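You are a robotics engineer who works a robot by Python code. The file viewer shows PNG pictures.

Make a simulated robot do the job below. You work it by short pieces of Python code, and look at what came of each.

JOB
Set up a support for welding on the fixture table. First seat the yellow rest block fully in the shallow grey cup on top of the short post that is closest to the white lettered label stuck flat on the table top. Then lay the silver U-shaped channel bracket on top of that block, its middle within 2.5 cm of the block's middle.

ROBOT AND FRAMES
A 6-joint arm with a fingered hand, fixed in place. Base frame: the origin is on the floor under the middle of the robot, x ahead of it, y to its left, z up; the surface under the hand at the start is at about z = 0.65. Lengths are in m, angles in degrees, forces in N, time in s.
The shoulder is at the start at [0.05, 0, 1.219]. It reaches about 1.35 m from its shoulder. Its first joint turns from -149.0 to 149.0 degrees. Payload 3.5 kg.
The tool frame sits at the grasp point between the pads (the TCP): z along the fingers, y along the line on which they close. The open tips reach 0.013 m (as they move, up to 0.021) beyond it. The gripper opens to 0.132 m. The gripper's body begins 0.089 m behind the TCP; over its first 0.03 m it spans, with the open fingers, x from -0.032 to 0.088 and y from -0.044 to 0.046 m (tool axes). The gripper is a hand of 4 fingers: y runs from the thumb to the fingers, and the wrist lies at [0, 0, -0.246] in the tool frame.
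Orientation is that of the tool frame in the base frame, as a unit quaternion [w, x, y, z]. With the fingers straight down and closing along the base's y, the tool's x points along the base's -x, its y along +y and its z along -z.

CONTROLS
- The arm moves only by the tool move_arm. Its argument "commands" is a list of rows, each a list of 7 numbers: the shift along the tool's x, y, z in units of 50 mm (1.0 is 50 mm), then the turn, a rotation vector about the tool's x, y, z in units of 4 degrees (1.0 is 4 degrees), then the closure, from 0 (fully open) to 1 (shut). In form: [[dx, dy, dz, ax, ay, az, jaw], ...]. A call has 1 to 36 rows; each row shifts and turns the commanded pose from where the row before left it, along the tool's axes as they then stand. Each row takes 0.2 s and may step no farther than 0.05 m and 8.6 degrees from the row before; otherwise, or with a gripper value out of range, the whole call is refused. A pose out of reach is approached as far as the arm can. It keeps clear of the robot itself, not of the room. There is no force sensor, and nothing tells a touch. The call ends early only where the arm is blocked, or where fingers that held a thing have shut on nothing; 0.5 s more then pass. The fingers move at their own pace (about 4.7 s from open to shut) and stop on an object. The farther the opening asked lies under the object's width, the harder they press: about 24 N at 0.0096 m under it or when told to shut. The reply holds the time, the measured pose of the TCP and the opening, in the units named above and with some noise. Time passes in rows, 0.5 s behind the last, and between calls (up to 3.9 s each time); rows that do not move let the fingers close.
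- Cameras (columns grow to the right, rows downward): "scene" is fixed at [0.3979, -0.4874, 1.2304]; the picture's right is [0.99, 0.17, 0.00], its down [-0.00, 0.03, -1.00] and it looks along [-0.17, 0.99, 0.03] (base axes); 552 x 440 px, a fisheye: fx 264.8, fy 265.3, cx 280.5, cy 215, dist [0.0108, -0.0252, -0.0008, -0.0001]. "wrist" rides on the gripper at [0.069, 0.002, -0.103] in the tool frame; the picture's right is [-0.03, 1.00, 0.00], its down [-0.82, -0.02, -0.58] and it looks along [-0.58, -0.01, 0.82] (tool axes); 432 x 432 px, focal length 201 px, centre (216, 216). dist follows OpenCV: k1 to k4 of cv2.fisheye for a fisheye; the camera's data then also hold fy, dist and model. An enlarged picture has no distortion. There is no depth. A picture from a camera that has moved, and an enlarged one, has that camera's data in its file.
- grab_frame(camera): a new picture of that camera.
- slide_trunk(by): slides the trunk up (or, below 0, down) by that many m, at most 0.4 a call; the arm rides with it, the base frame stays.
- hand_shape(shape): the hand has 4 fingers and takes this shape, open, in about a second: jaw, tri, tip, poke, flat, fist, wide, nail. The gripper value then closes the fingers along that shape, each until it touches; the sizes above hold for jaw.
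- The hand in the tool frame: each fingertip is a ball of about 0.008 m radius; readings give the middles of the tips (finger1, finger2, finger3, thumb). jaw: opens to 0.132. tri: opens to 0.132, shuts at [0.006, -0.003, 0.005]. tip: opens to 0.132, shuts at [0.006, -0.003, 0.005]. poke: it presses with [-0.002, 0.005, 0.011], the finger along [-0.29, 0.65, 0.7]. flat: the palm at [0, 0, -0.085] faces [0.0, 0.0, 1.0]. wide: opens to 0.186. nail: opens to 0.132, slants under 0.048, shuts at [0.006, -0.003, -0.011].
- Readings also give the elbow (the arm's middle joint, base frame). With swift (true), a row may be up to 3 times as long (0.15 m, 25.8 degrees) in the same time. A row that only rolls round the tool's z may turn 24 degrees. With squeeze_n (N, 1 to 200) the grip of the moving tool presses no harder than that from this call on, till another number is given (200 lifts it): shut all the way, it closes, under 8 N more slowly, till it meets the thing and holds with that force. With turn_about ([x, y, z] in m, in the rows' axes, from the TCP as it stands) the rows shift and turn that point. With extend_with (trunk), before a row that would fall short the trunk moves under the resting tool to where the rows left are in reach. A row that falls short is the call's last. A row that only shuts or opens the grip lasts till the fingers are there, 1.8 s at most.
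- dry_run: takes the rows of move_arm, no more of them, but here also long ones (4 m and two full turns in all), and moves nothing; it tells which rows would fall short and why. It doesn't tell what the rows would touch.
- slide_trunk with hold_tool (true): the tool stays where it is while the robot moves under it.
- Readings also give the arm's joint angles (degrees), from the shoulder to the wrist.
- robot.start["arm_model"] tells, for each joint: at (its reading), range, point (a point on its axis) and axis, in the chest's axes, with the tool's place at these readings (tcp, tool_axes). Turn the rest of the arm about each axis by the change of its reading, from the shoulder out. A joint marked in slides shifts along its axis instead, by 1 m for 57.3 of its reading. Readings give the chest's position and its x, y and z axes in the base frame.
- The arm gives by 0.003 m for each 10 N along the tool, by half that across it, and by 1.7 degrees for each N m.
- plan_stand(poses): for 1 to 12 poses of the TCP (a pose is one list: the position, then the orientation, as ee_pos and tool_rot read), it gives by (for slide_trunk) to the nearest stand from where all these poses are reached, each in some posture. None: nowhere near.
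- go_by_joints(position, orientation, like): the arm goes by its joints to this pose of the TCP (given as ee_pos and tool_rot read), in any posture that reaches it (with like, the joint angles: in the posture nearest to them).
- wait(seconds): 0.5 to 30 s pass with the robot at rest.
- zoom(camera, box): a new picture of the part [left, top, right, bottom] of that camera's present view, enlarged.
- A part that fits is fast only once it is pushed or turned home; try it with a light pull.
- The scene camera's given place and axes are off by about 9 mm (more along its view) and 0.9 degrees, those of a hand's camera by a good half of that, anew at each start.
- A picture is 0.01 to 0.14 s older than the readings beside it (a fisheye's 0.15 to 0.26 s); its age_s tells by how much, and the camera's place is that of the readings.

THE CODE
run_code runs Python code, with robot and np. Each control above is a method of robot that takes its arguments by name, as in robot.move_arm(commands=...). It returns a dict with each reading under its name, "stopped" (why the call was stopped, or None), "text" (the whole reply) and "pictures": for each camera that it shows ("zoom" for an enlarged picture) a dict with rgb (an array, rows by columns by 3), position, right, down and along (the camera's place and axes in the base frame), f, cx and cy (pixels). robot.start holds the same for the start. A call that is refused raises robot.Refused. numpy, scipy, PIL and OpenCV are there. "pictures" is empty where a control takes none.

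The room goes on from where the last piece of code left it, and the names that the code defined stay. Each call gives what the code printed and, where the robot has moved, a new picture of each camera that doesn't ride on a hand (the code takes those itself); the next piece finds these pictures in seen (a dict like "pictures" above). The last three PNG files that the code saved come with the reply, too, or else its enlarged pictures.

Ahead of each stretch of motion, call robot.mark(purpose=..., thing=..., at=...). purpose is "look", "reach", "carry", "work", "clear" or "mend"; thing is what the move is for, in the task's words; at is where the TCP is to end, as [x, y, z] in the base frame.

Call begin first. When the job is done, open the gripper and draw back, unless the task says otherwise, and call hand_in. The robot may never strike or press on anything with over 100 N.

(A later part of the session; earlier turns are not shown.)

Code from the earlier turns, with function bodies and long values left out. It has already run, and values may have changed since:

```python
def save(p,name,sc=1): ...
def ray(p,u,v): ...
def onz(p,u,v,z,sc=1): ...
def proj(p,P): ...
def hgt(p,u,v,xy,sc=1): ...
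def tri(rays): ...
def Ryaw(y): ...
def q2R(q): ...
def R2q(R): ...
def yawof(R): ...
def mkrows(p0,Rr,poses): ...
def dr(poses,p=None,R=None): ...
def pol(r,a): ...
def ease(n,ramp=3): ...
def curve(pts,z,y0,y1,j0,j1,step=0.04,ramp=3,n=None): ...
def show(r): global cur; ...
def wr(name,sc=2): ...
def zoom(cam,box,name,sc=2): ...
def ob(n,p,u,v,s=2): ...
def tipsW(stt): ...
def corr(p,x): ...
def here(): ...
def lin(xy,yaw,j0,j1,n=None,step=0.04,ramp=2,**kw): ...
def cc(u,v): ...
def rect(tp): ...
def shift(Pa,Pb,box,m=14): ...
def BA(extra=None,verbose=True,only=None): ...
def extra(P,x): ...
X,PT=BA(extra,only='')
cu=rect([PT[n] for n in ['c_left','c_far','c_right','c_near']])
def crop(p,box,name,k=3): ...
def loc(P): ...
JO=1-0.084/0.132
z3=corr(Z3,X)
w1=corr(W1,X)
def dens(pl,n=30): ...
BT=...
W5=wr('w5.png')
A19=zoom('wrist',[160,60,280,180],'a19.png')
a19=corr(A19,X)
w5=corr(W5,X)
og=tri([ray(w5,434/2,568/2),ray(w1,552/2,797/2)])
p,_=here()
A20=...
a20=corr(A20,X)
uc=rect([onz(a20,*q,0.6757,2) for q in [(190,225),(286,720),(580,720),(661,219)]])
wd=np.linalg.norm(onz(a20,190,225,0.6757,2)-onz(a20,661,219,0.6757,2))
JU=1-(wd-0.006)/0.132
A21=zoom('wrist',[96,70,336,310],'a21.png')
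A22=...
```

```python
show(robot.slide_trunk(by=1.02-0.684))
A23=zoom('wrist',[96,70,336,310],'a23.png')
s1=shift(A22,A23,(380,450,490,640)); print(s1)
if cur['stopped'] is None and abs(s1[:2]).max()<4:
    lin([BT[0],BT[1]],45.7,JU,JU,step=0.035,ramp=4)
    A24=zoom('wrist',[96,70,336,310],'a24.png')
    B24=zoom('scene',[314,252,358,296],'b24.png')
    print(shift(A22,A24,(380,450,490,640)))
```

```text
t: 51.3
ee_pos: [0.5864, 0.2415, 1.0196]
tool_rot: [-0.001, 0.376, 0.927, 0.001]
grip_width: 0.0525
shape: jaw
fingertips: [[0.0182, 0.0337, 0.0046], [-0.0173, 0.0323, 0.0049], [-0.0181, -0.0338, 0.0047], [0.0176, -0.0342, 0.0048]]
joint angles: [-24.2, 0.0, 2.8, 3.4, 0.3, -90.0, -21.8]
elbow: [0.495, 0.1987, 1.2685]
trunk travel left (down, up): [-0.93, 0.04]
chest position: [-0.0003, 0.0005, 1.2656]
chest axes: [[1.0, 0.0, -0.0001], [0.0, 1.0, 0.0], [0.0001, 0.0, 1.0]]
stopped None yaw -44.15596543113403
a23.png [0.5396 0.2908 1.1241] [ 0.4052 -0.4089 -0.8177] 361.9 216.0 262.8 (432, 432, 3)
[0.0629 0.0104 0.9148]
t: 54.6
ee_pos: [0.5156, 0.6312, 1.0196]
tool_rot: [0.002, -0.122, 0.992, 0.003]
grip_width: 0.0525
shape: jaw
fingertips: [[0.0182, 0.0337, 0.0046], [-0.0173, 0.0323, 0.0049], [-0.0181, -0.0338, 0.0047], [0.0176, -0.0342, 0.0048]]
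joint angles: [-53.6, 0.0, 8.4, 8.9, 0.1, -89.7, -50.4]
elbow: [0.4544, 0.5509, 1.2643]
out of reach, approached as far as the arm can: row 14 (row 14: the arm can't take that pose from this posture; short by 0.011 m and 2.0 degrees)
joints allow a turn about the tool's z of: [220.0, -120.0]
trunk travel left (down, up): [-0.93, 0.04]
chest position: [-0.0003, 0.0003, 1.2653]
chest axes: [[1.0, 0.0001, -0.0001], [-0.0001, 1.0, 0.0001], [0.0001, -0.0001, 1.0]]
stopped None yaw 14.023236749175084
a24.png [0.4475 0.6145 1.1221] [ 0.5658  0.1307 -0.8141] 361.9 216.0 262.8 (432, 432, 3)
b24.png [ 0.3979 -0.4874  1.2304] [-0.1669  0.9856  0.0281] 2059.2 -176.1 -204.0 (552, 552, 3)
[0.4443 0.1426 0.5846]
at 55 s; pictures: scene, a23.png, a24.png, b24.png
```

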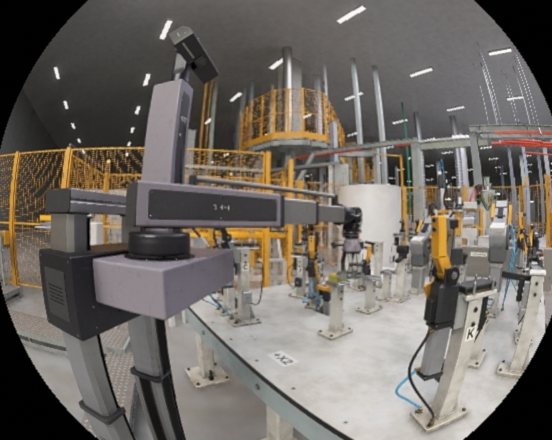

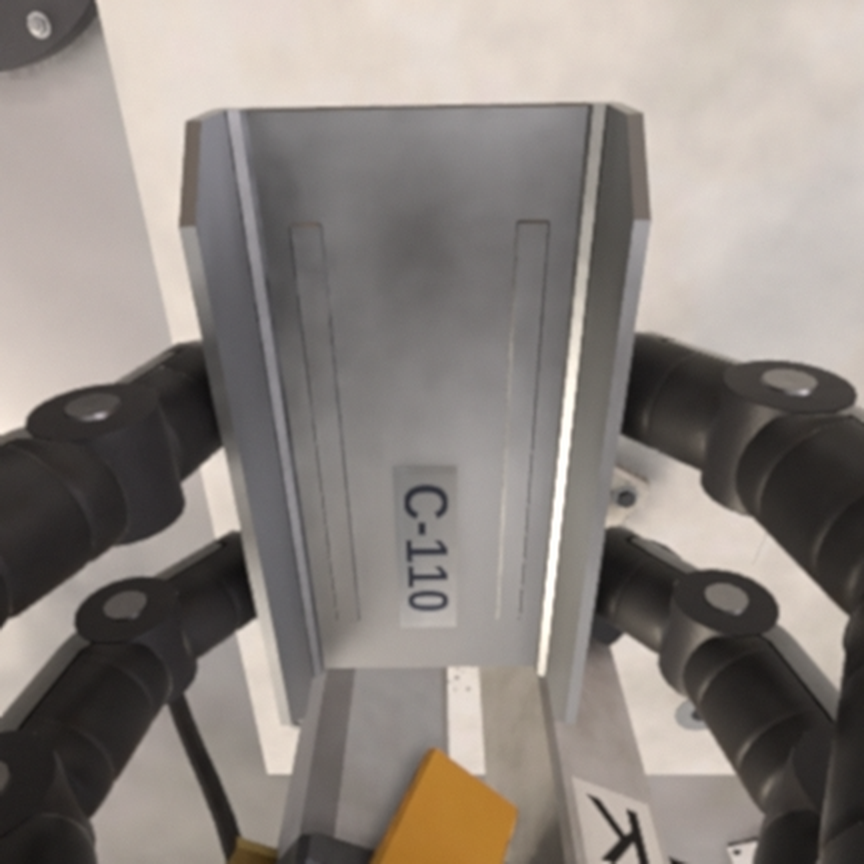

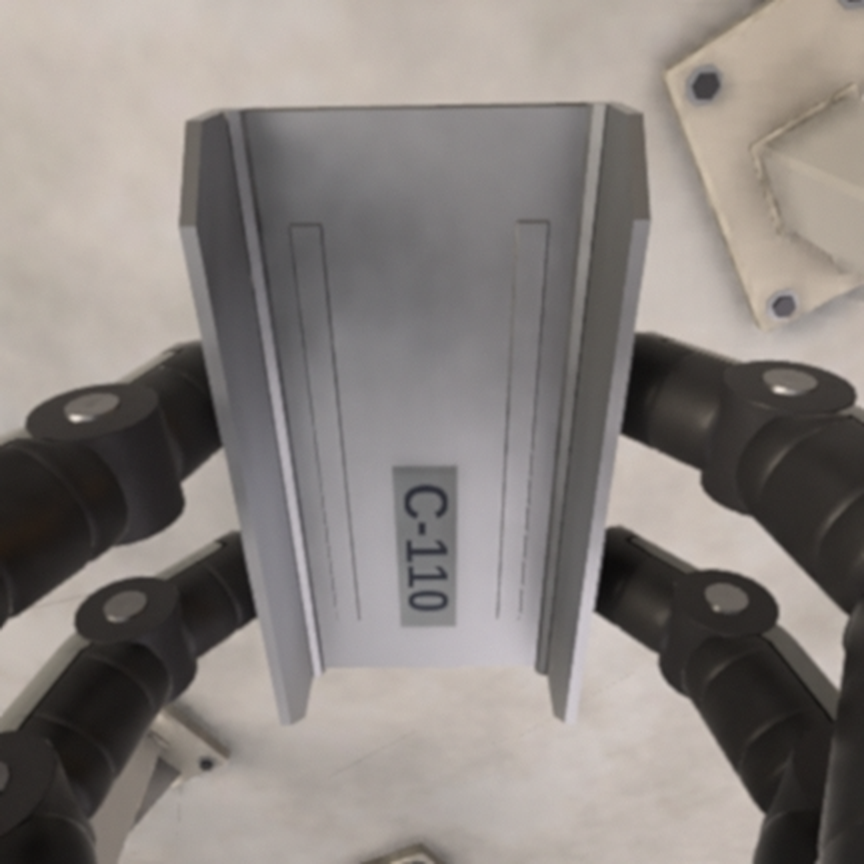

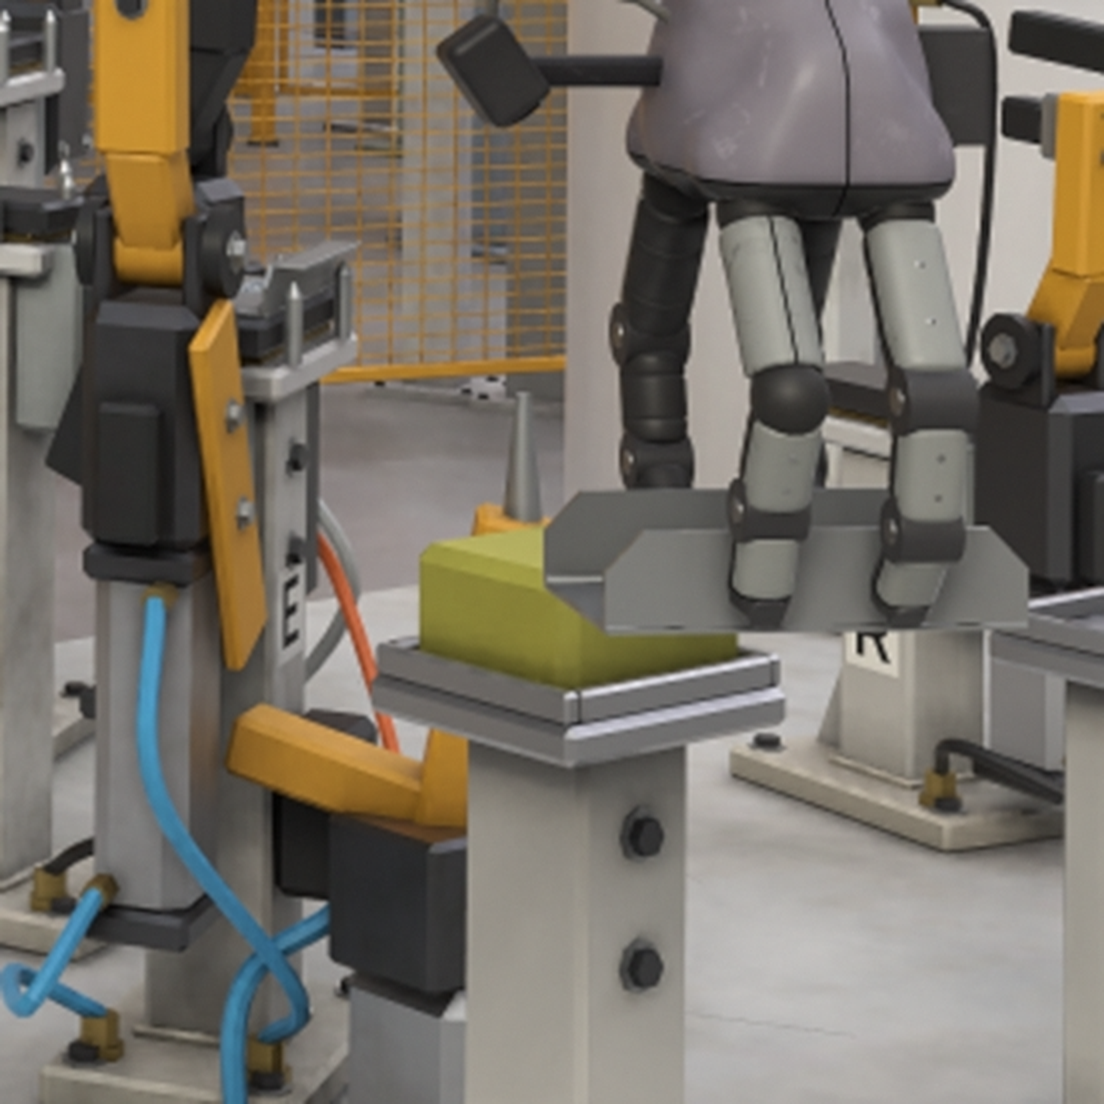

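```python
def plan(xy,yaw,j,step=0.03,ramp=3,dz=0,useR=True):
    p,R=here(); y0=yawof(R)
    d=np.array([xy[0]-p[0],xy[1]-p[1],dz]); n=int(np.ceil(max(np.linalg.norm(d)/step,abs(yaw-y0)/7)))+ramp
    return mkrows(p,R if useR else Ryaw(y0),[(p+d*k,Ryaw(y0+(yaw-y0)*k),j) for k in ease(n,ramp)])
print(here())
for useR in (True,False):
    for dz in (-0.004,-0.003,-0.002,-0.001,0,0.001,0.002,0.003,0.004):
        print(useR,dz,robot.dry_run(commands=plan(BT,45.7,JU,dz=dz,useR=useR))['text'].replace('\n',' | '))
```

```text
(array([0.5156, 0.6312, 1.0196]), array([[-0.9702, -0.2423,  0.0032],
       [-0.2423,  0.9702,  0.0064],
       [-0.0047,  0.0055, -1.    ]]))
True -0.004 would fall short: row 4, 7 (row 4: the arm can't take that pose from this posture; short by 0.027 m and 4.0 degrees; no clear posture reaches the last pose from here; with extend_with the robot looks for a place from which the rows are in reach) | fingertips at the last pose, as now bent (base frame): [[0.434, 0.851, 1.007], [0.46, 0.876, 1.007], [0.508, 0.829, 1.007], [0.482, 0.804, 1.007]]
True -0.003 would fall short: row 4, 9 (row 4: the arm can't take that pose from this posture; short by 0.009 m and 1.0 degrees; no clear posture reaches the last pose from here; with extend_with the robot looks for a place from which the rows are in reach) | fingertips at the last pose, as now bent (base frame): [[0.434, 0.851, 1.008], [0.46, 0.876, 1.008], [0.508, 0.829, 1.008], [0.482, 0.804, 1.008]]
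True -0.002 would fall short: row 5 (row 5: the arm can't take that pose from this posture; short by 0.028 m and 4.0 degrees; no clear posture reaches the last pose from here; with extend_with the robot looks for a place from which the rows are in reach) | fingertips at the last pose, as now bent (base frame): [[0.434, 0.851, 1.009], [0.46, 0.876, 1.009], [0.508, 0.829, 1.009], [0.482, 0.804, 1.009]]
True -0.001 would fall short: row 5 (row 5: the arm can't take that pose from this posture; short by 0.019 m and 3.0 degrees; no clear posture reaches the last pose from here; with extend_with the robot looks for a place from which the rows are in reach) | fingertips at the last pose, as now bent (base frame): [[0.434, 0.851, 1.01], [0.46, 0.876, 1.01], [0.508, 0.829, 1.01], [0.482, 0.804, 1.011]]
True 0 would fall short: row 5 (row 5: the arm can't take that pose from this posture; short by 0.01 m and 1.0 degrees; no clear posture reaches the last pose from here; with extend_with the robot looks for a place from which the rows are in reach) | fingertips at the last pose, as now bent (base frame): [[0.434, 0.851, 1.011], [0.46, 0.876, 1.011], [0.508, 0.829, 1.011], [0.482, 0.804, 1.012]]
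True 0.001 every row is in reach | fingertips at the last pose, as now bent (base frame): [[0.434, 0.851, 1.012], [0.46, 0.876, 1.012], [0.508, 0.829, 1.012], [0.482, 0.804, 1.012]]
True 0.002 every row is in reach | fingertips at the last pose, as now bent (base frame): [[0.434, 0.851, 1.013], [0.46, 0.876, 1.013], [0.508, 0.83, 1.013], [0.482, 0.804, 1.014]]
True 0.003 every row is in reach | fingertips at the last pose, as now bent (base frame): [[0.434, 0.851, 1.015], [0.46, 0.876, 1.014], [0.508, 0.83, 1.015], [0.482, 0.804, 1.015]]
True 0.004 every row is in reach | fingertips at the last pose, as now bent (base frame): [[0.434, 0.851, 1.015], [0.46, 0.876, 1.015], [0.508, 0.83, 1.015], [0.482, 0.804, 1.016]]
False -0.004 would fall short: row 4, 9 (row 4: the arm can't take that pose from this posture; short by 0.009 m and 1.0 degrees; no clear posture reaches the last pose from here; with extend_with the robot looks for a place from which the rows are in reach) | fingertips at the last pose, as now bent (base frame): [[0.434, 0.851, 1.008], [0.46, 0.876, 1.009], [0.508, 0.83, 1.008], [0.482, 0.804, 1.008]]
False -0.003 would fall short: row 5 (row 5: the arm can't take that pose from this posture; short by 0.028 m and 4.0 degrees; no clear posture reaches the last pose from here; with extend_with the robot looks for a place from which the rows are in reach) | fingertips at the last pose, as now bent (base frame): [[0.434, 0.851, 1.009], [0.46, 0.876, 1.009], [0.508, 0.83, 1.009], [0.482, 0.804, 1.009]]
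False -0.002 would fall short: row 5 (row 5: the arm can't take that pose from this posture; short by 0.019 m and 3.0 degrees; no clear posture reaches the last pose from here; with extend_with the robot looks for a place from which the rows are in reach) | fingertips at the last pose, as now bent (base frame): [[0.434, 0.851, 1.01], [0.46, 0.876, 1.011], [0.508, 0.83, 1.01], [0.482, 0.804, 1.01]]
False -0.001 would fall short: row 5 (row 5: the arm can't take that pose from this posture; short by 0.01 m and 1.0 degrees; no clear posture reaches the last pose from here; with extend_with the robot looks for a place from which the rows are in reach) | fingertips at the last pose, as now bent (base frame): [[0.434, 0.851, 1.012], [0.46, 0.876, 1.012], [0.508, 0.83, 1.012], [0.482, 0.804, 1.012]]
False 0 every row is in reach | fingertips at the last pose, as now bent (base frame): [[0.434, 0.851, 1.013], [0.46, 0.876, 1.013], [0.508, 0.83, 1.013], [0.482, 0.804, 1.012]]
False 0.001 every row is in reach | fingertips at the last pose, as now bent (base frame): [[0.434, 0.851, 1.013], [0.46, 0.876, 1.014], [0.508, 0.83, 1.013], [0.482, 0.804, 1.013]]
False 0.002 every row is in reach | fingertips at the last pose, as now bent (base frame): [[0.434, 0.851, 1.015], [0.46, 0.876, 1.015], [0.508, 0.83, 1.015], [0.482, 0.804, 1.015]]
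False 0.003 every row is in reach | fingertips at the last pose, as now bent (base frame): [[0.434, 0.851, 1.016], [0.46, 0.876, 1.016], [0.508, 0.83, 1.016], [0.482, 0.804, 1.016]]
False 0.004 every row is in reach | fingertips at the last pose, as now bent (base frame): [[0.434, 0.851, 1.017], [0.46, 0.876, 1.017], [0.508, 0.83, 1.017], [0.482, 0.804, 1.017]]
at 55 s; pictures: scene
```

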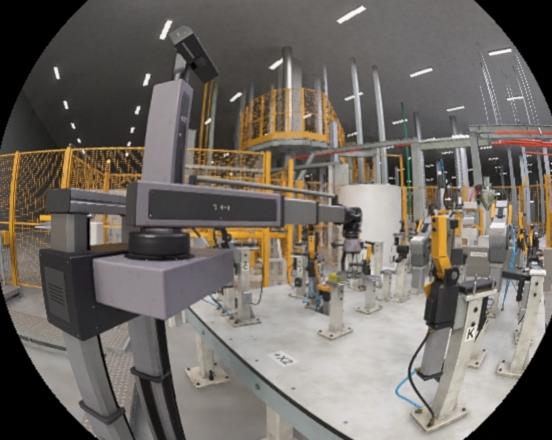

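```python
rows=plan(BT,45.7,JU,dz=0.003)
show(robot.move_arm(commands=rows))
A25=zoom('wrist',[96,70,336,310],'a25.png')
B25=zoom('scene',[318,262,358,302],'b25.png')
a25=corr(A25,X)
zt=0.6757+A25['position'][2]-A21['position'][2]
uc=rect([onz(a25,*q,zt,2) for q in [(179,227),(281,724),(575,723),(651,220)]]); print(BT-uc)
```

```text
t: 57.2
ee_pos: [0.4704, 0.8409, 1.0194]
tool_rot: [-0.002, -0.39, 0.921, -0.001]
grip_width: 0.053
shape: jaw
fingertips: [[0.0182, 0.0337, 0.0046], [-0.0173, 0.0323, 0.0049], [-0.0181, -0.0349, 0.0043], [0.0182, -0.0346, 0.0047]]
joint angles: [-63.4, 0.0, 13.0, 13.5, 0.0, -90.3, -72.6]
elbow: [0.4261, 0.7516, 1.2638]
joints allow a turn about the tool's z of: [240.0, -100.0]
trunk travel left (down, up): [-0.93, 0.04]
chest position: [-0.0003, 0.0007, 1.2653]
chest axes: [[1.0, 0.0, -0.0001], [0.0, 1.0, -0.0002], [0.0001, 0.0002, 1.0]]
stopped None yaw 45.90076205883096
a25.png [0.423  0.7928 1.1222] [ 0.4088  0.4029 -0.8189] 361.9 216.0 262.8 (432, 432, 3)
b25.png [ 0.3979 -0.4874  1.2304] [-0.1669  0.9856  0.0281] 2059.2 -194.2 -270.5 (552, 552, 3)
[[0.4621 0.7883 1.026 ]
 [0.5258 0.8539 1.026 ]
 [0.4851 0.8936 1.026 ]
 [0.4213 0.8279 1.026 ]] ctr [0.4736 0.8409 1.026 ] len [0.0568 0.0914 0.0569 0.0916] ang [ -44.1   45.8  135.7 -134.1]
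[-0.0002  0.     -0.0513]
at 57 s; pictures: scene, a25.png, b25.png
```

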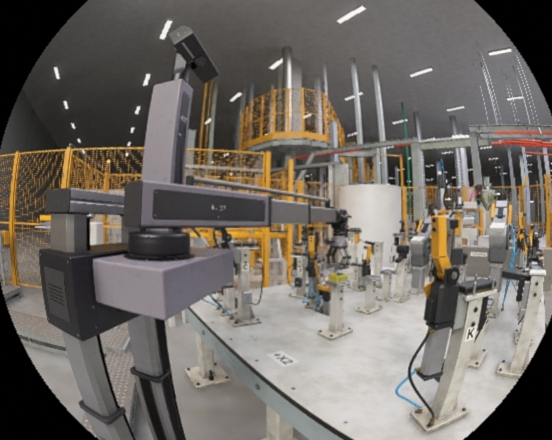

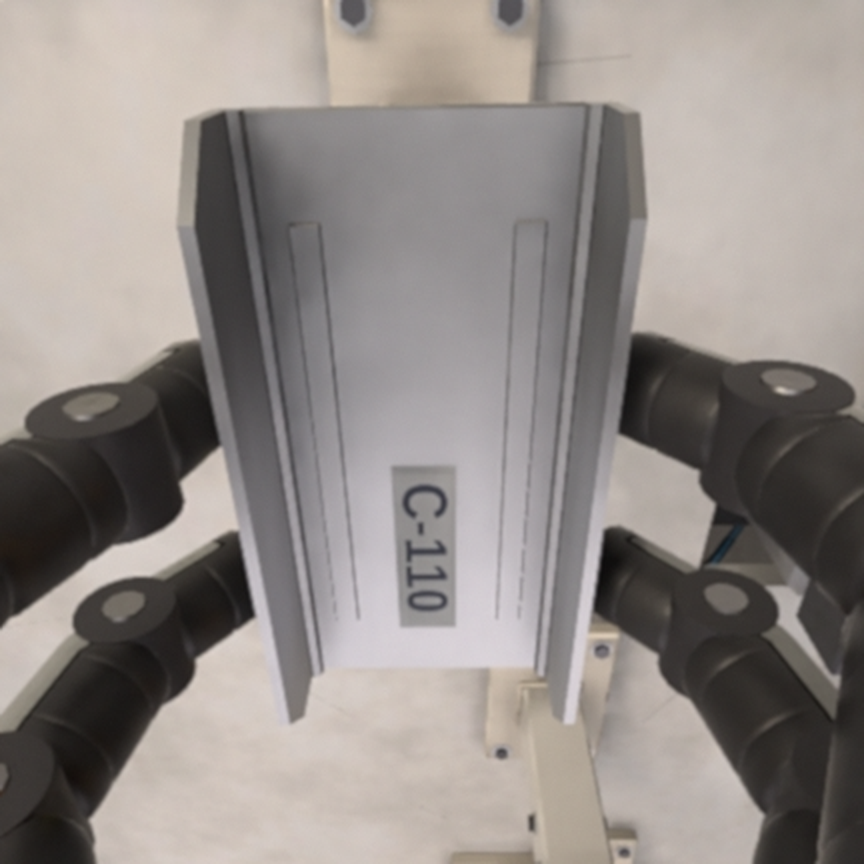

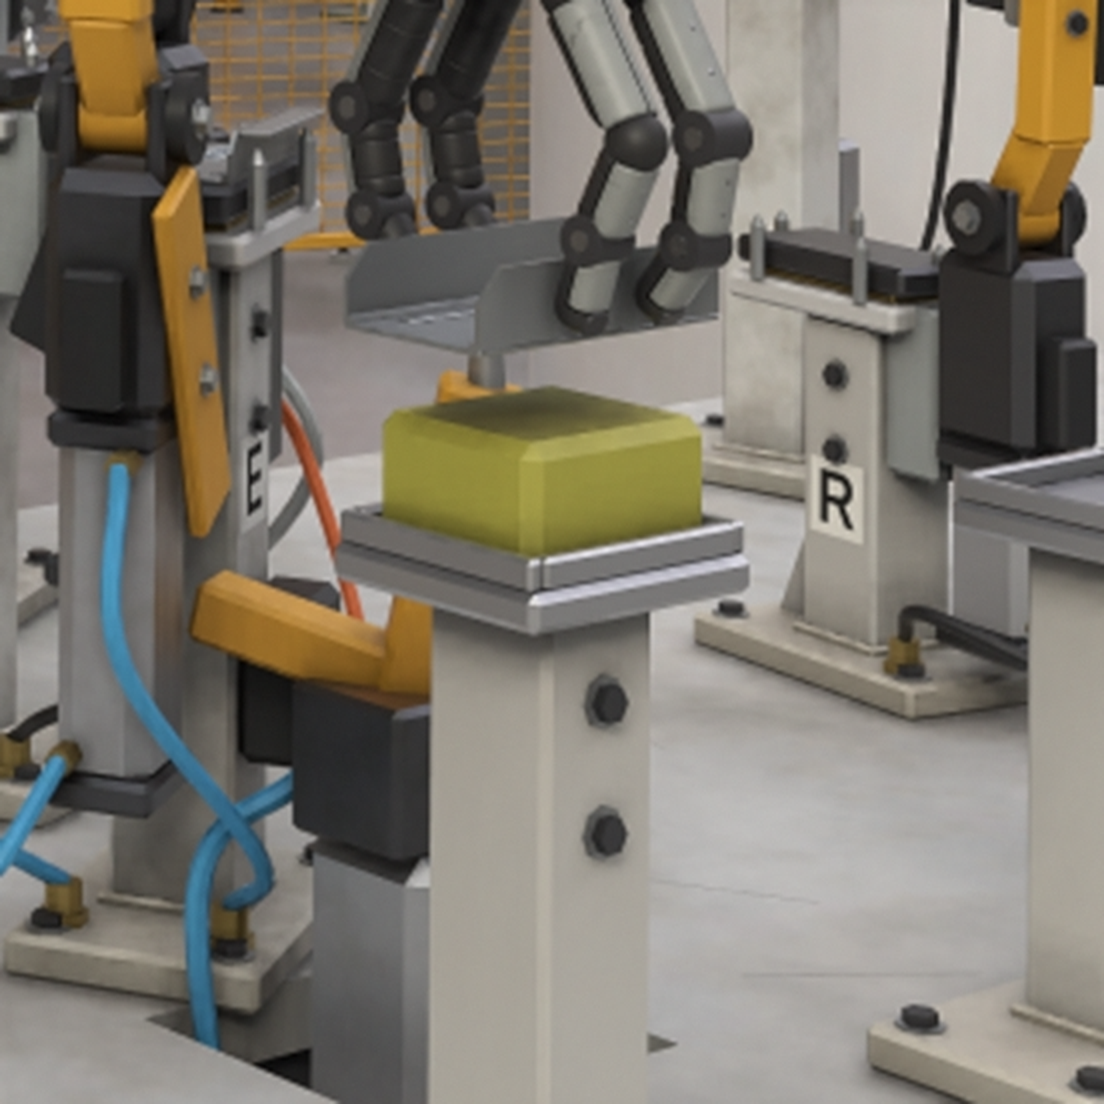

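```python
show(robot.slide_trunk(by=-0.028))
A26=zoom('wrist',[96,70,336,310],'a26.png')
B26=zoom('scene',[318,262,358,302],'b26.png')
crop(B26,(300,260,780,600),'b26c.png')
print(shift(A25,A26,(380,450,490,640)))
```

```text
t: 58.1
ee_pos: [0.4709, 0.8416, 0.9906]
tool_rot: [-0.001, -0.39, 0.921, -0.001]
grip_width: 0.0529
shape: jaw
fingertips: [[0.0186, 0.0331, 0.0054], [-0.0173, 0.0323, 0.0049], [-0.0181, -0.0349, 0.0043], [0.0186, -0.0336, 0.0049]]
joint angles: [-63.4, 0.0, 13.0, 13.5, 0.0, -90.2, -72.5]
elbow: [0.428, 0.7533, 1.2365]
trunk travel left (down, up): [-0.902, 0.068]
chest position: [-0.0013, 0.0008, 1.2377]
chest axes: [[1.0, 0.0, -0.0001], [0.0, 1.0, -0.0001], [0.0001, 0.0001, 1.0]]
stopped None yaw 45.90080573764498
a26.png [0.4232 0.7939 1.0953] [ 0.409   0.4007 -0.8199] 361.9 216.0 262.8 (432, 432, 3)
b26.png [ 0.3979 -0.4874  1.2304] [-0.1669  0.9856  0.0281] 2059.2 -194.2 -270.5 (552, 552, 3)
[0.2078 0.0985 0.995 ]
at 58 s; pictures: scene, a26.png, b26.png, b26c.png
```

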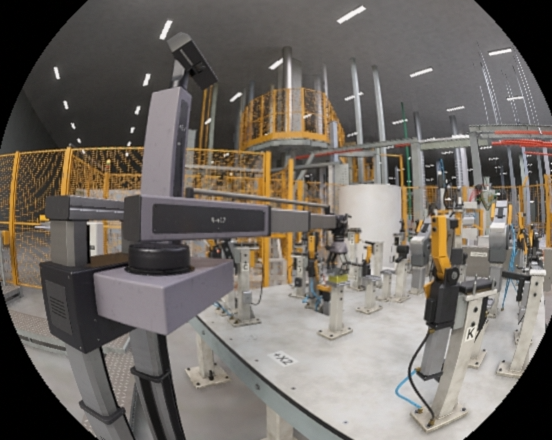

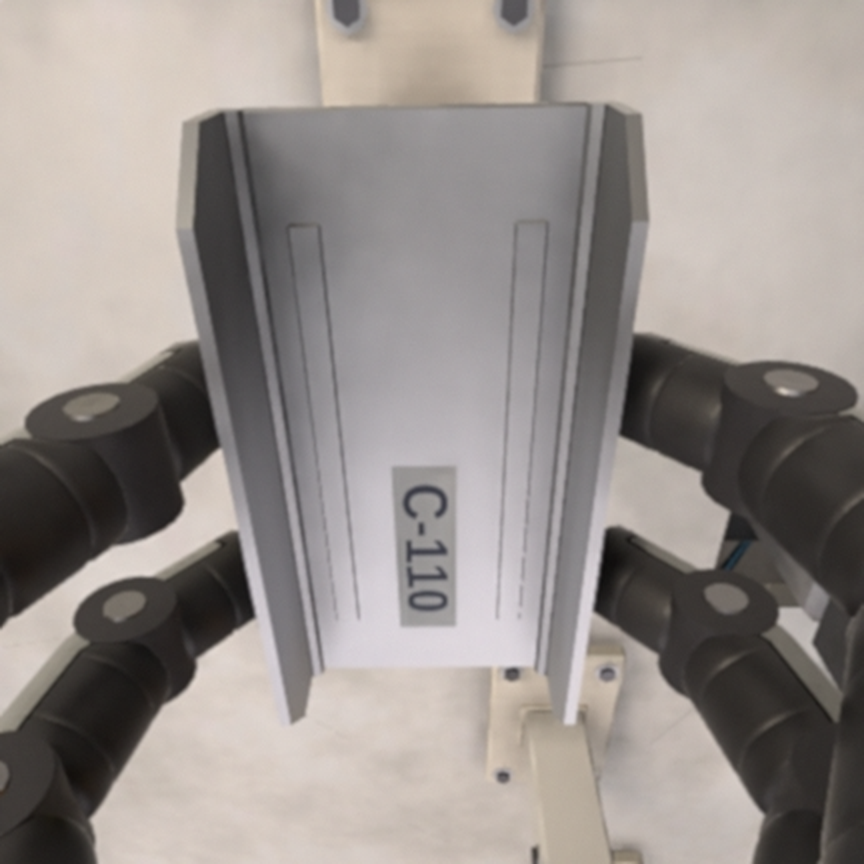

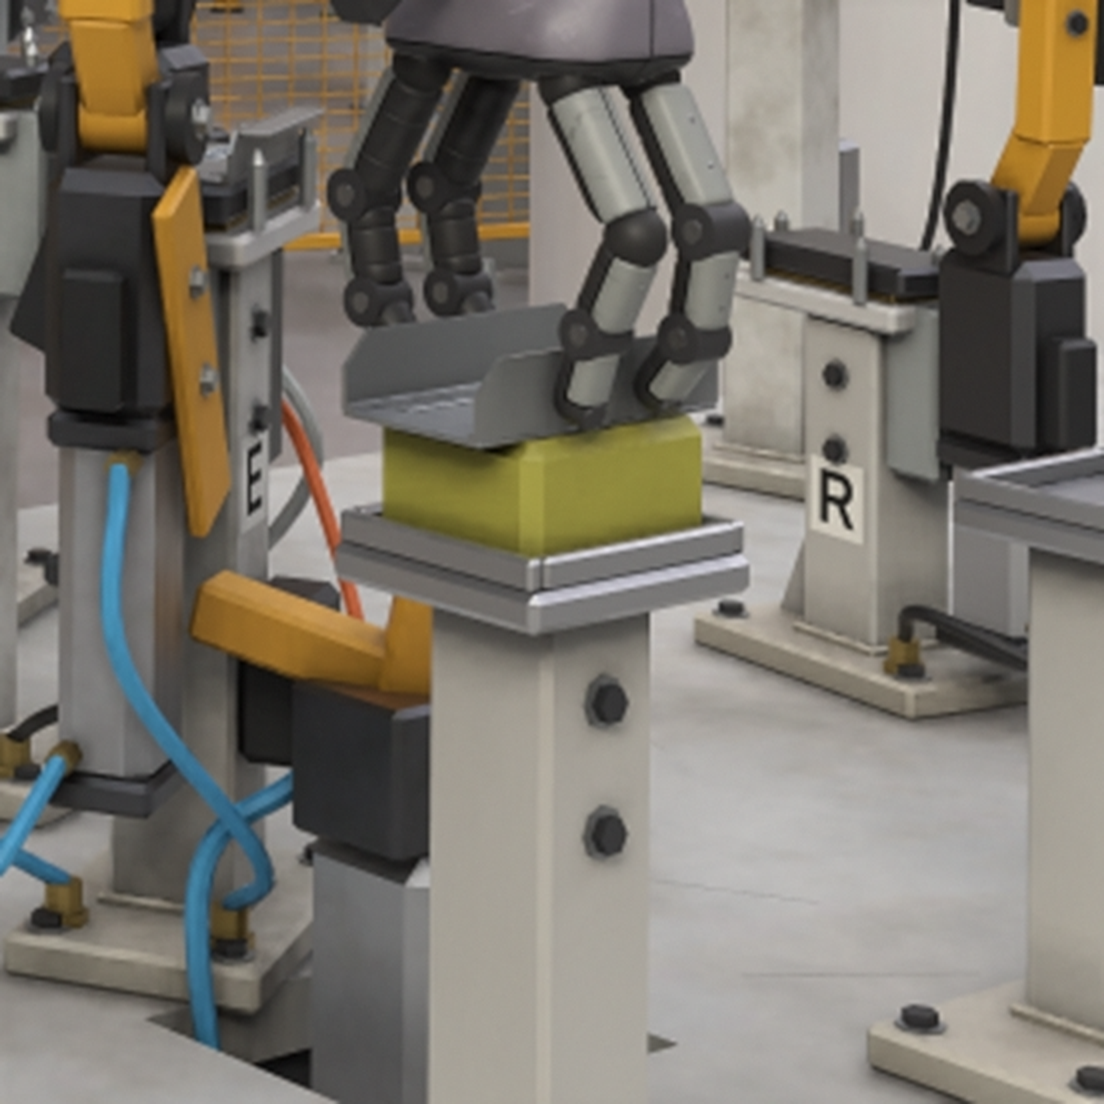

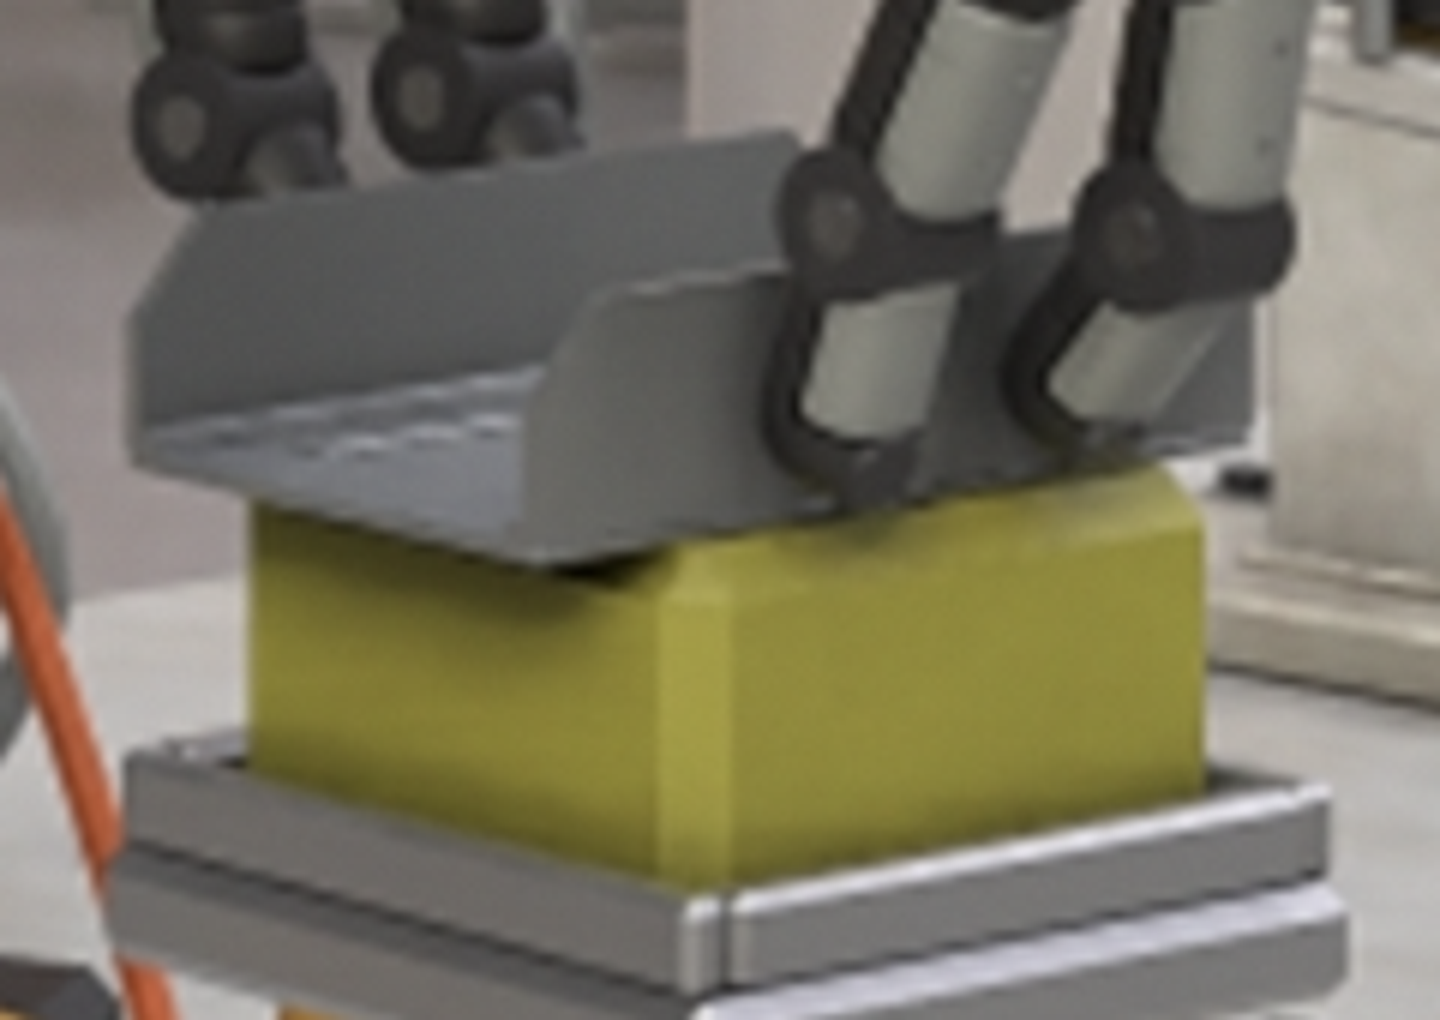

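```python
back=pol(0.80,63.4)
robot.mark(purpose='clear',thing='silver U-shaped channel bracket',at=[float(back[0]),float(back[1]),1.053])
show(robot.move_arm(commands=[[0,0,0,0,0,0,0.33]]))
show(robot.slide_trunk(by=0.062))
A27=zoom('wrist',[110,40,310,240],'a27.png')
p,R=here(); y0=yawof(R)
ok=[]
for dz in (0,0.001,-0.001,0.002,-0.002):
    d=np.array([back[0]-p[0],back[1]-p[1],dz])
    rows=mkrows(p,R,[(p+d*k,Ryaw(y0),0.33*(1-k) if k<0.999 else 0) for k in ease(7,2)])
    if robot.dry_run(commands=rows)['text'].startswith('every'): ok=rows;break
if ok and p[2]>1.04: show(robot.move_arm(commands=ok))
B27=zoom('scene',[318,262,358,302],'b27.png')
crop(B27,(300,260,780,600),'b27c.png')
a27=corr(A27,X)
```

```text
t: 59.7
ee_pos: [0.4709, 0.8416, 0.9907]
tool_rot: [-0.002, -0.39, 0.921, 0.0]
grip_width: 0.0858
shape: jaw
fingertips: [[0.0176, 0.0517, 0.0054], [-0.0174, 0.052, 0.0049], [-0.0187, -0.0527, 0.0045], [0.0178, -0.0521, 0.005]]
joint angles: [-63.4, 0.0, 13.0, 13.5, 0.0, -90.2, -72.5]
elbow: [0.428, 0.7533, 1.2365]
joints allow a turn about the tool's z of: [240.0, -100.0]
trunk travel left (down, up): [-0.902, 0.068]
chest position: [-0.0014, 0.0007, 1.2378]
chest axes: [[1.0, 0.0, 0.0], [0.0, 1.0, 0.0], [0.0, 0.0, 1.0]]
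stopped None yaw 45.90056149237049
t: 61.1
ee_pos: [0.4717, 0.8419, 1.0533]
tool_rot: [-0.002, -0.39, 0.921, 0.0]
grip_width: 0.0859
shape: jaw
fingertips: [[0.0176, 0.0517, 0.0054], [-0.0174, 0.052, 0.0049], [-0.0187, -0.0527, 0.0045], [0.0178, -0.0521, 0.005]]
joint angles: [-63.4, 0.0, 13.0, 13.5, 0.0, -90.2, -72.5]
elbow: [0.4252, 0.7535, 1.299]
trunk travel left (down, up): [-0.964, 0.006]
chest position: [0.0003, -0.0002, 1.2992]
chest axes: [[1.0, 0.0, 0.0], [0.0, 1.0, -0.0001], [0.0, 0.0001, 1.0]]
stopped None yaw 45.90056149237049
a27.png [0.4224 0.7931 1.1571] [ 0.4098  0.4022 -0.8187] 434.3 229.0 380.2 (432, 432, 3)
t: 62.9
ee_pos: [0.4084, 0.716, 1.0515]
tool_rot: [-0.002, -0.39, 0.921, 0.0]
grip_width: 0.1304
shape: jaw
fingertips: [[0.0177, 0.074, 0.0055], [-0.0176, 0.074, 0.0049], [-0.0177, -0.0742, 0.0054], [0.0177, -0.0743, 0.0046]]
joint angles: [-63.4, 0.0, 8.9, 9.4, 0.0, -90.2, -72.6]
elbow: [0.3649, 0.626, 1.3015]
joints allow a turn about the tool's z of: [240.0, -100.0]
trunk travel left (down, up): [-0.964, 0.006]
chest position: [0.0003, -0.0003, 1.2991]
chest axes: [[1.0, 0.0, 0.0], [0.0, 1.0, 0.0], [0.0, 0.0, 1.0]]
stopped None yaw 45.90056149237049
b27.png [ 0.3979 -0.4874  1.2304] [-0.1669  0.9856  0.0281] 2059.2 -194.2 -270.5 (552, 552, 3)
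at 63 s; pictures: scene, a27.png, b27.png, b27c.png
```

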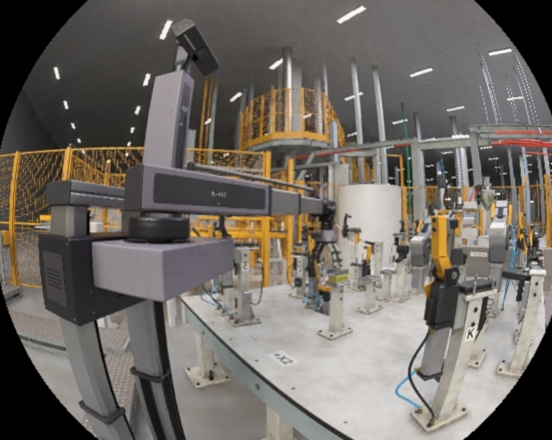

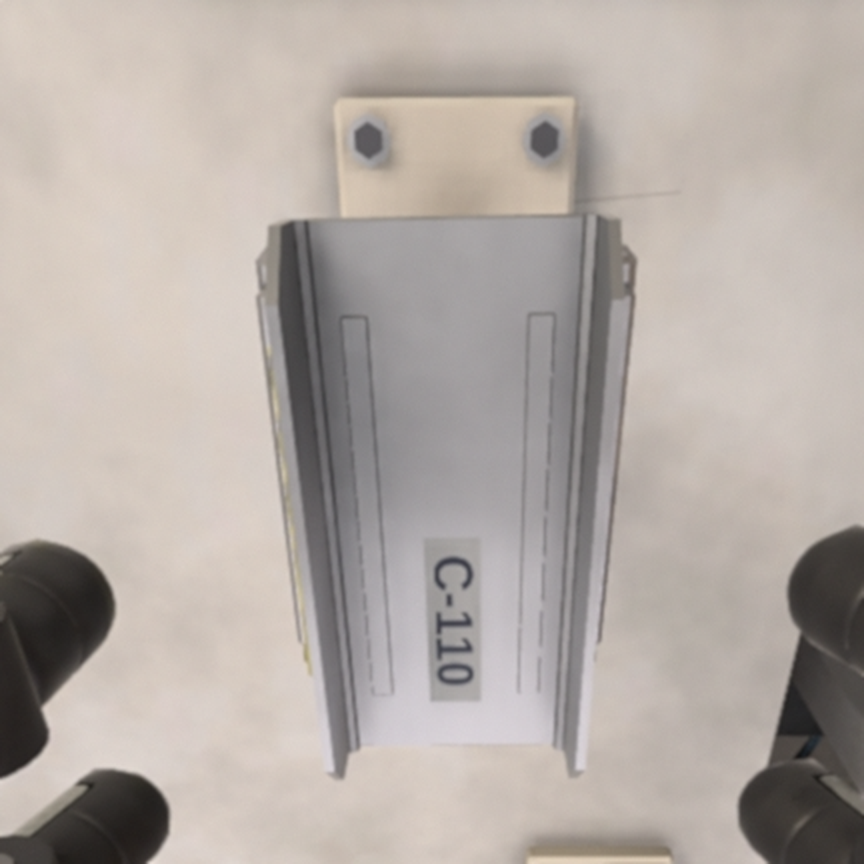

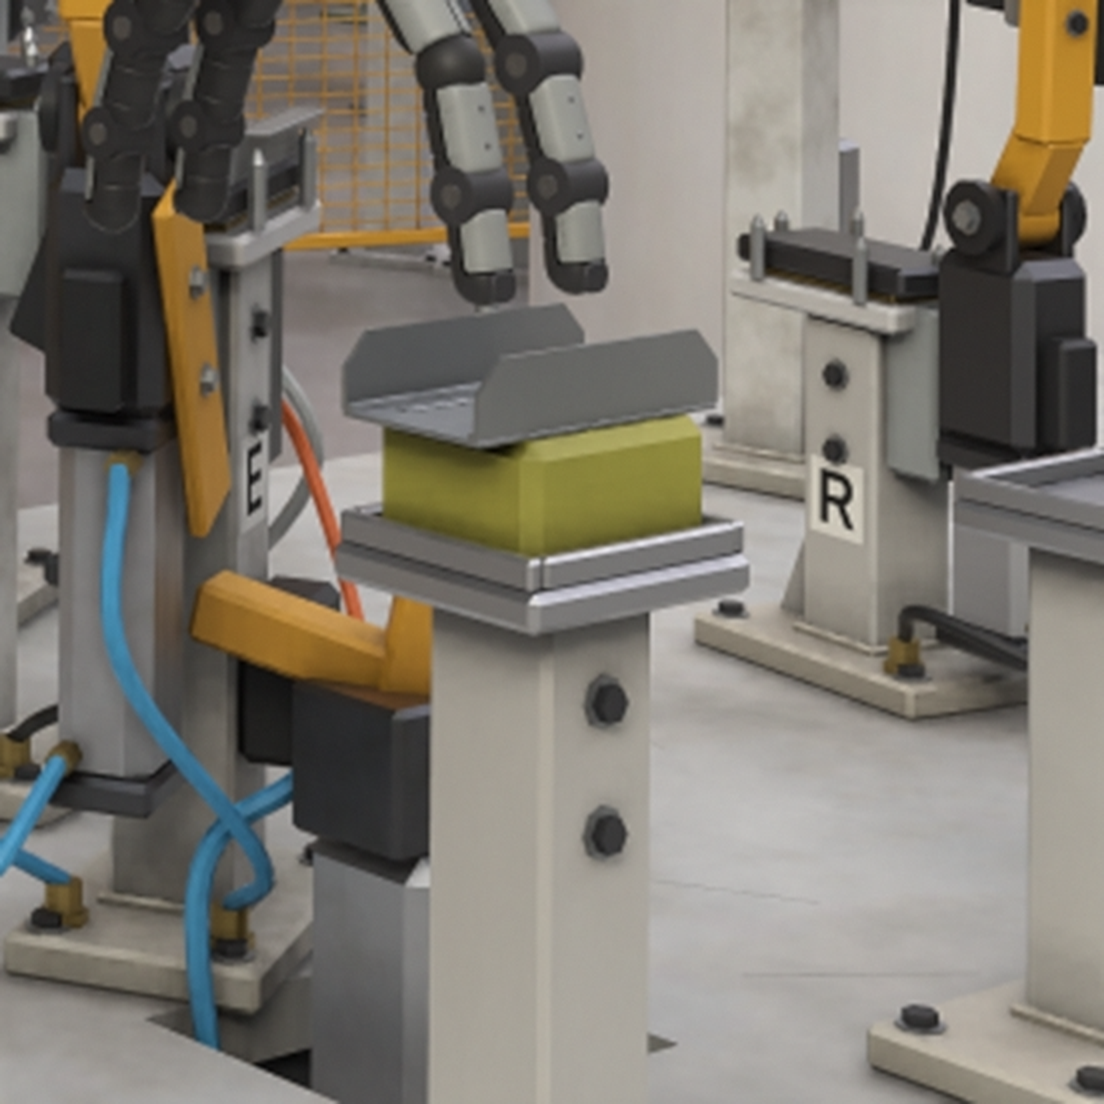

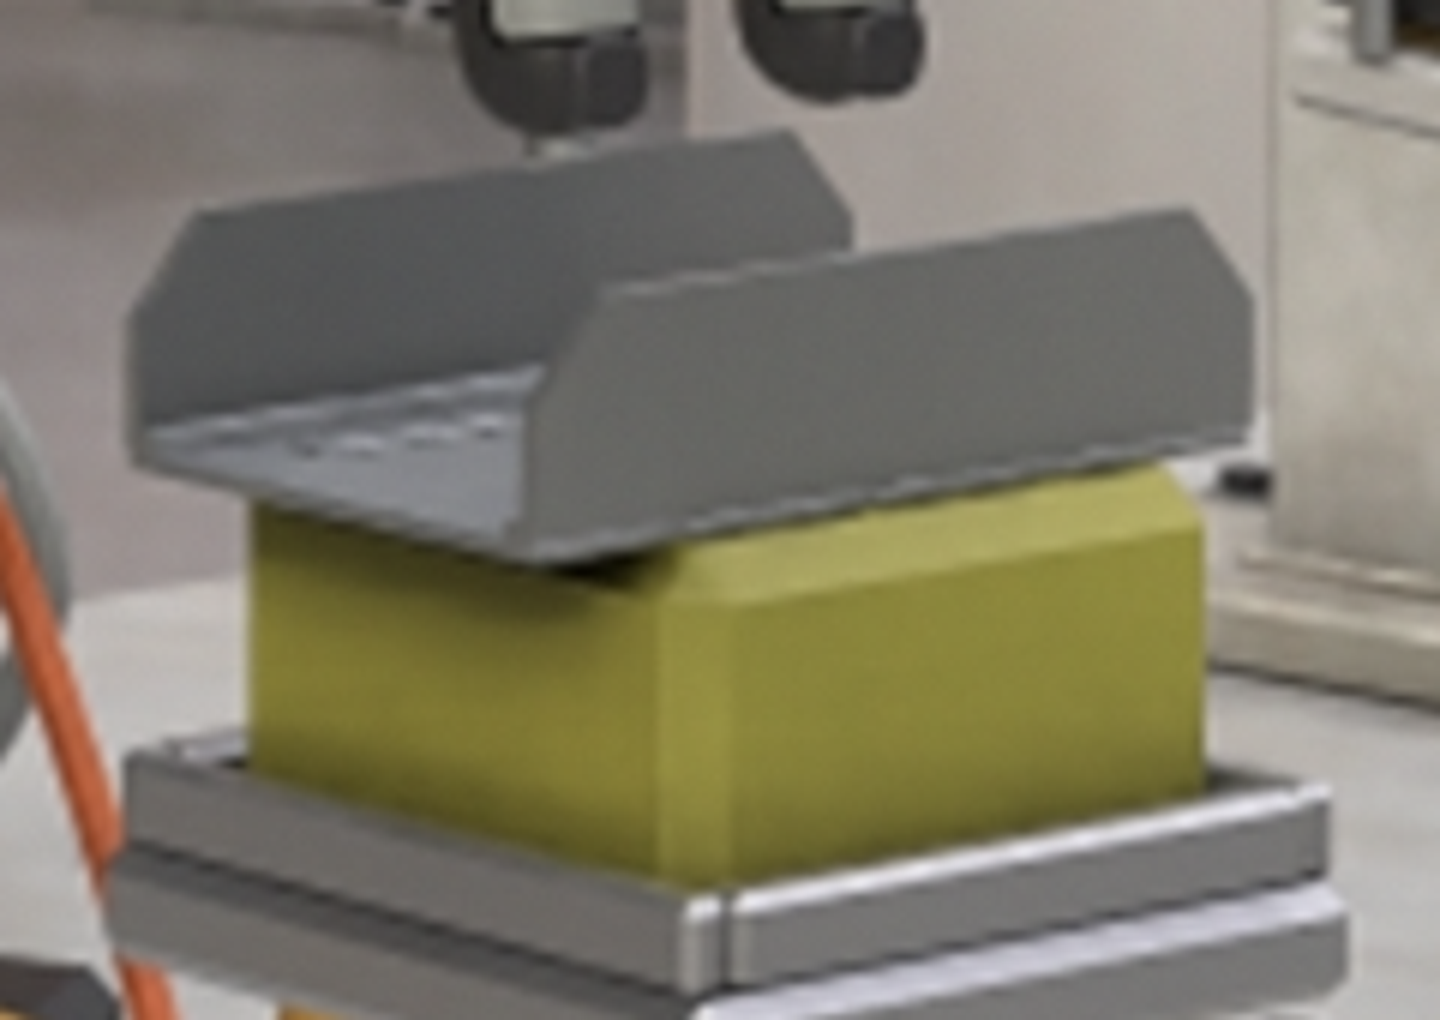

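```python
b27=corr(B27,X)
uc=rect([tri([ray(a27,a[0]/2,a[1]/2),ray(b27,150+b[0]/6,130+b[1]/6)])[0] for a,b in zip([(271,305),(330,772),(583,770),(617,299)],[(607,290),(1187,208),(790,128),(198,211)])])
print('offset',uc-BT,'block top over rim',BT[2]-cu[2])
F1=zoom('scene',[190,240,480,440],'f1.png')
W6=wr('w6.png')
```

```text
[[0.4597 0.7889 1.0015]
 [0.5222 0.8535 1.0011]
 [0.4836 0.8919 1.0009]
 [0.4204 0.8265 1.0007]] ctr [0.4715 0.8402 1.0011] len [0.0544 0.0899 0.0545 0.0909] ang [ -43.8   46.   135.1 -134. ]
offset [-0.0019 -0.0007  0.0263] block top over rim 0.03172956623981604
f1.png [ 0.3979 -0.4874  1.2304] [-0.1669  0.9856  0.0281] 209.2 103.2 103.2 (552, 552, 3)
w6.png [0.3587 0.6676 1.156 ] [ 0.4089  0.4033 -0.8186] [-0.7014  0.7128  0.0008]
at 63 s; pictures: f1.png, w6.png
```

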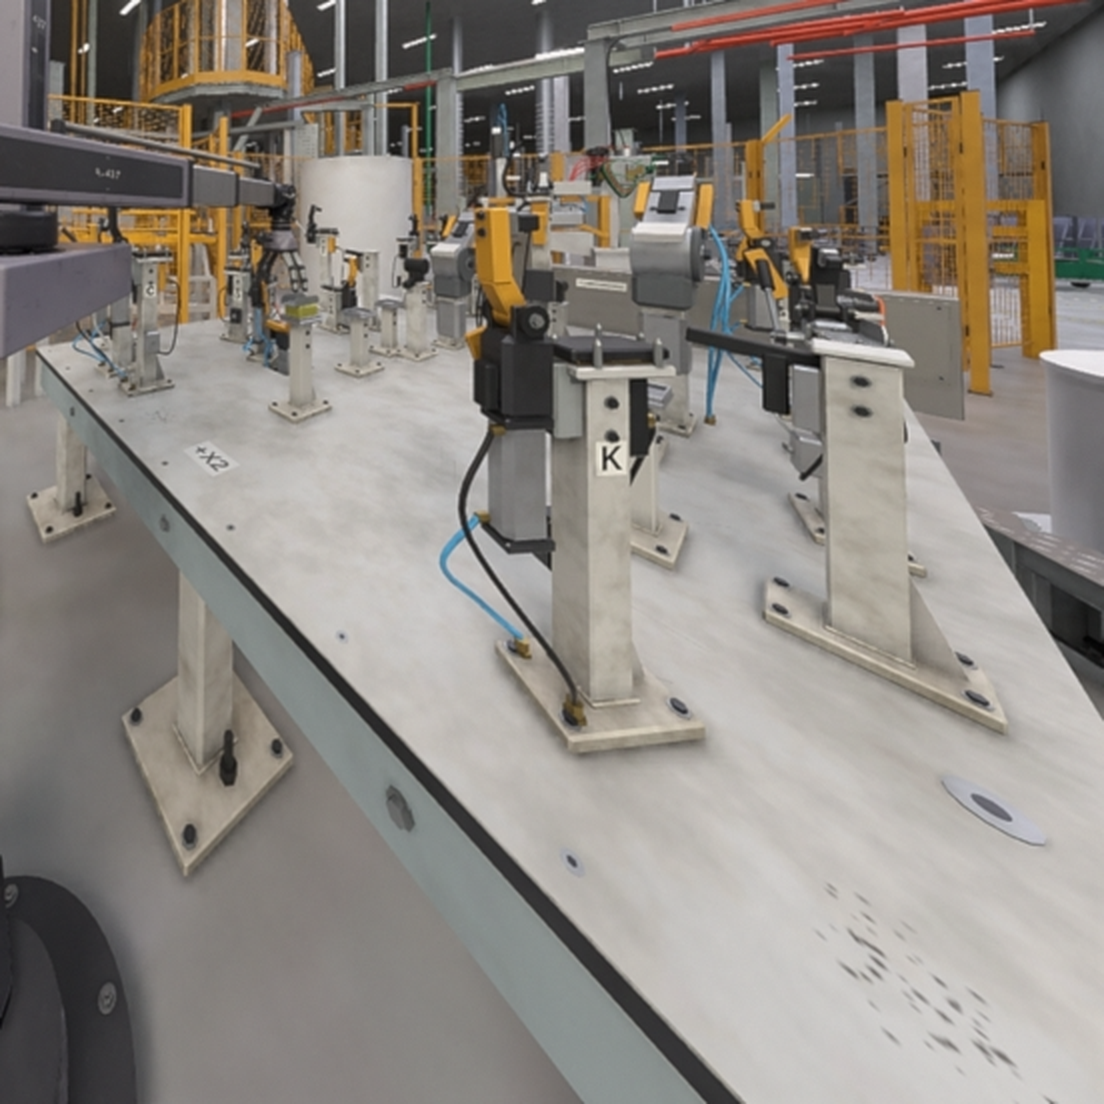

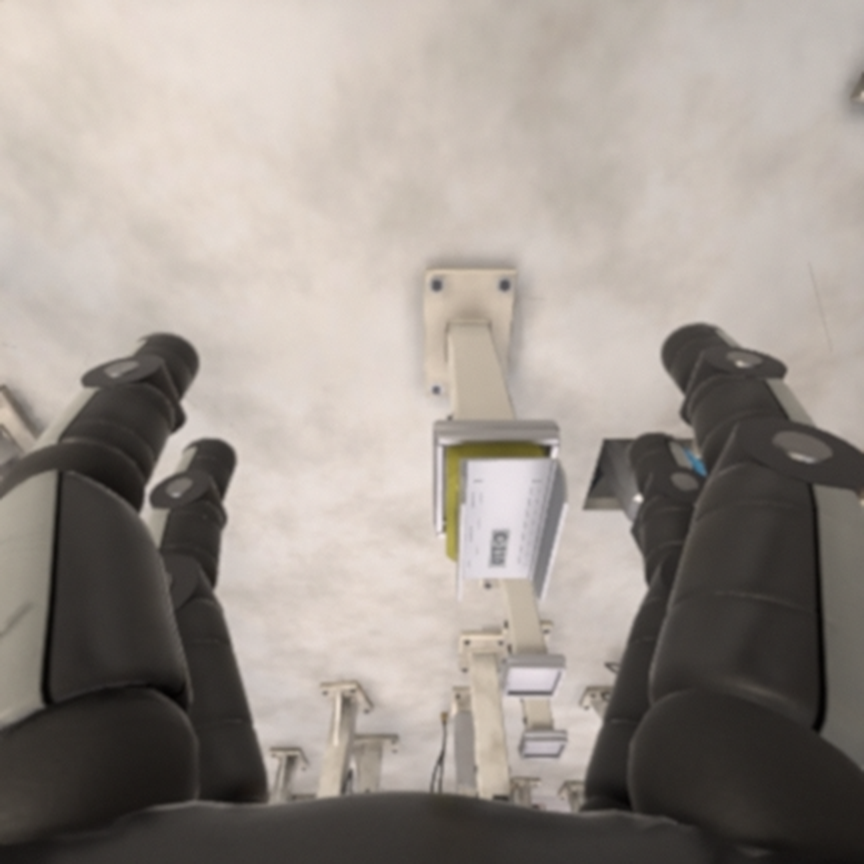

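Request:
hand_in()

```text
Handed in.
```

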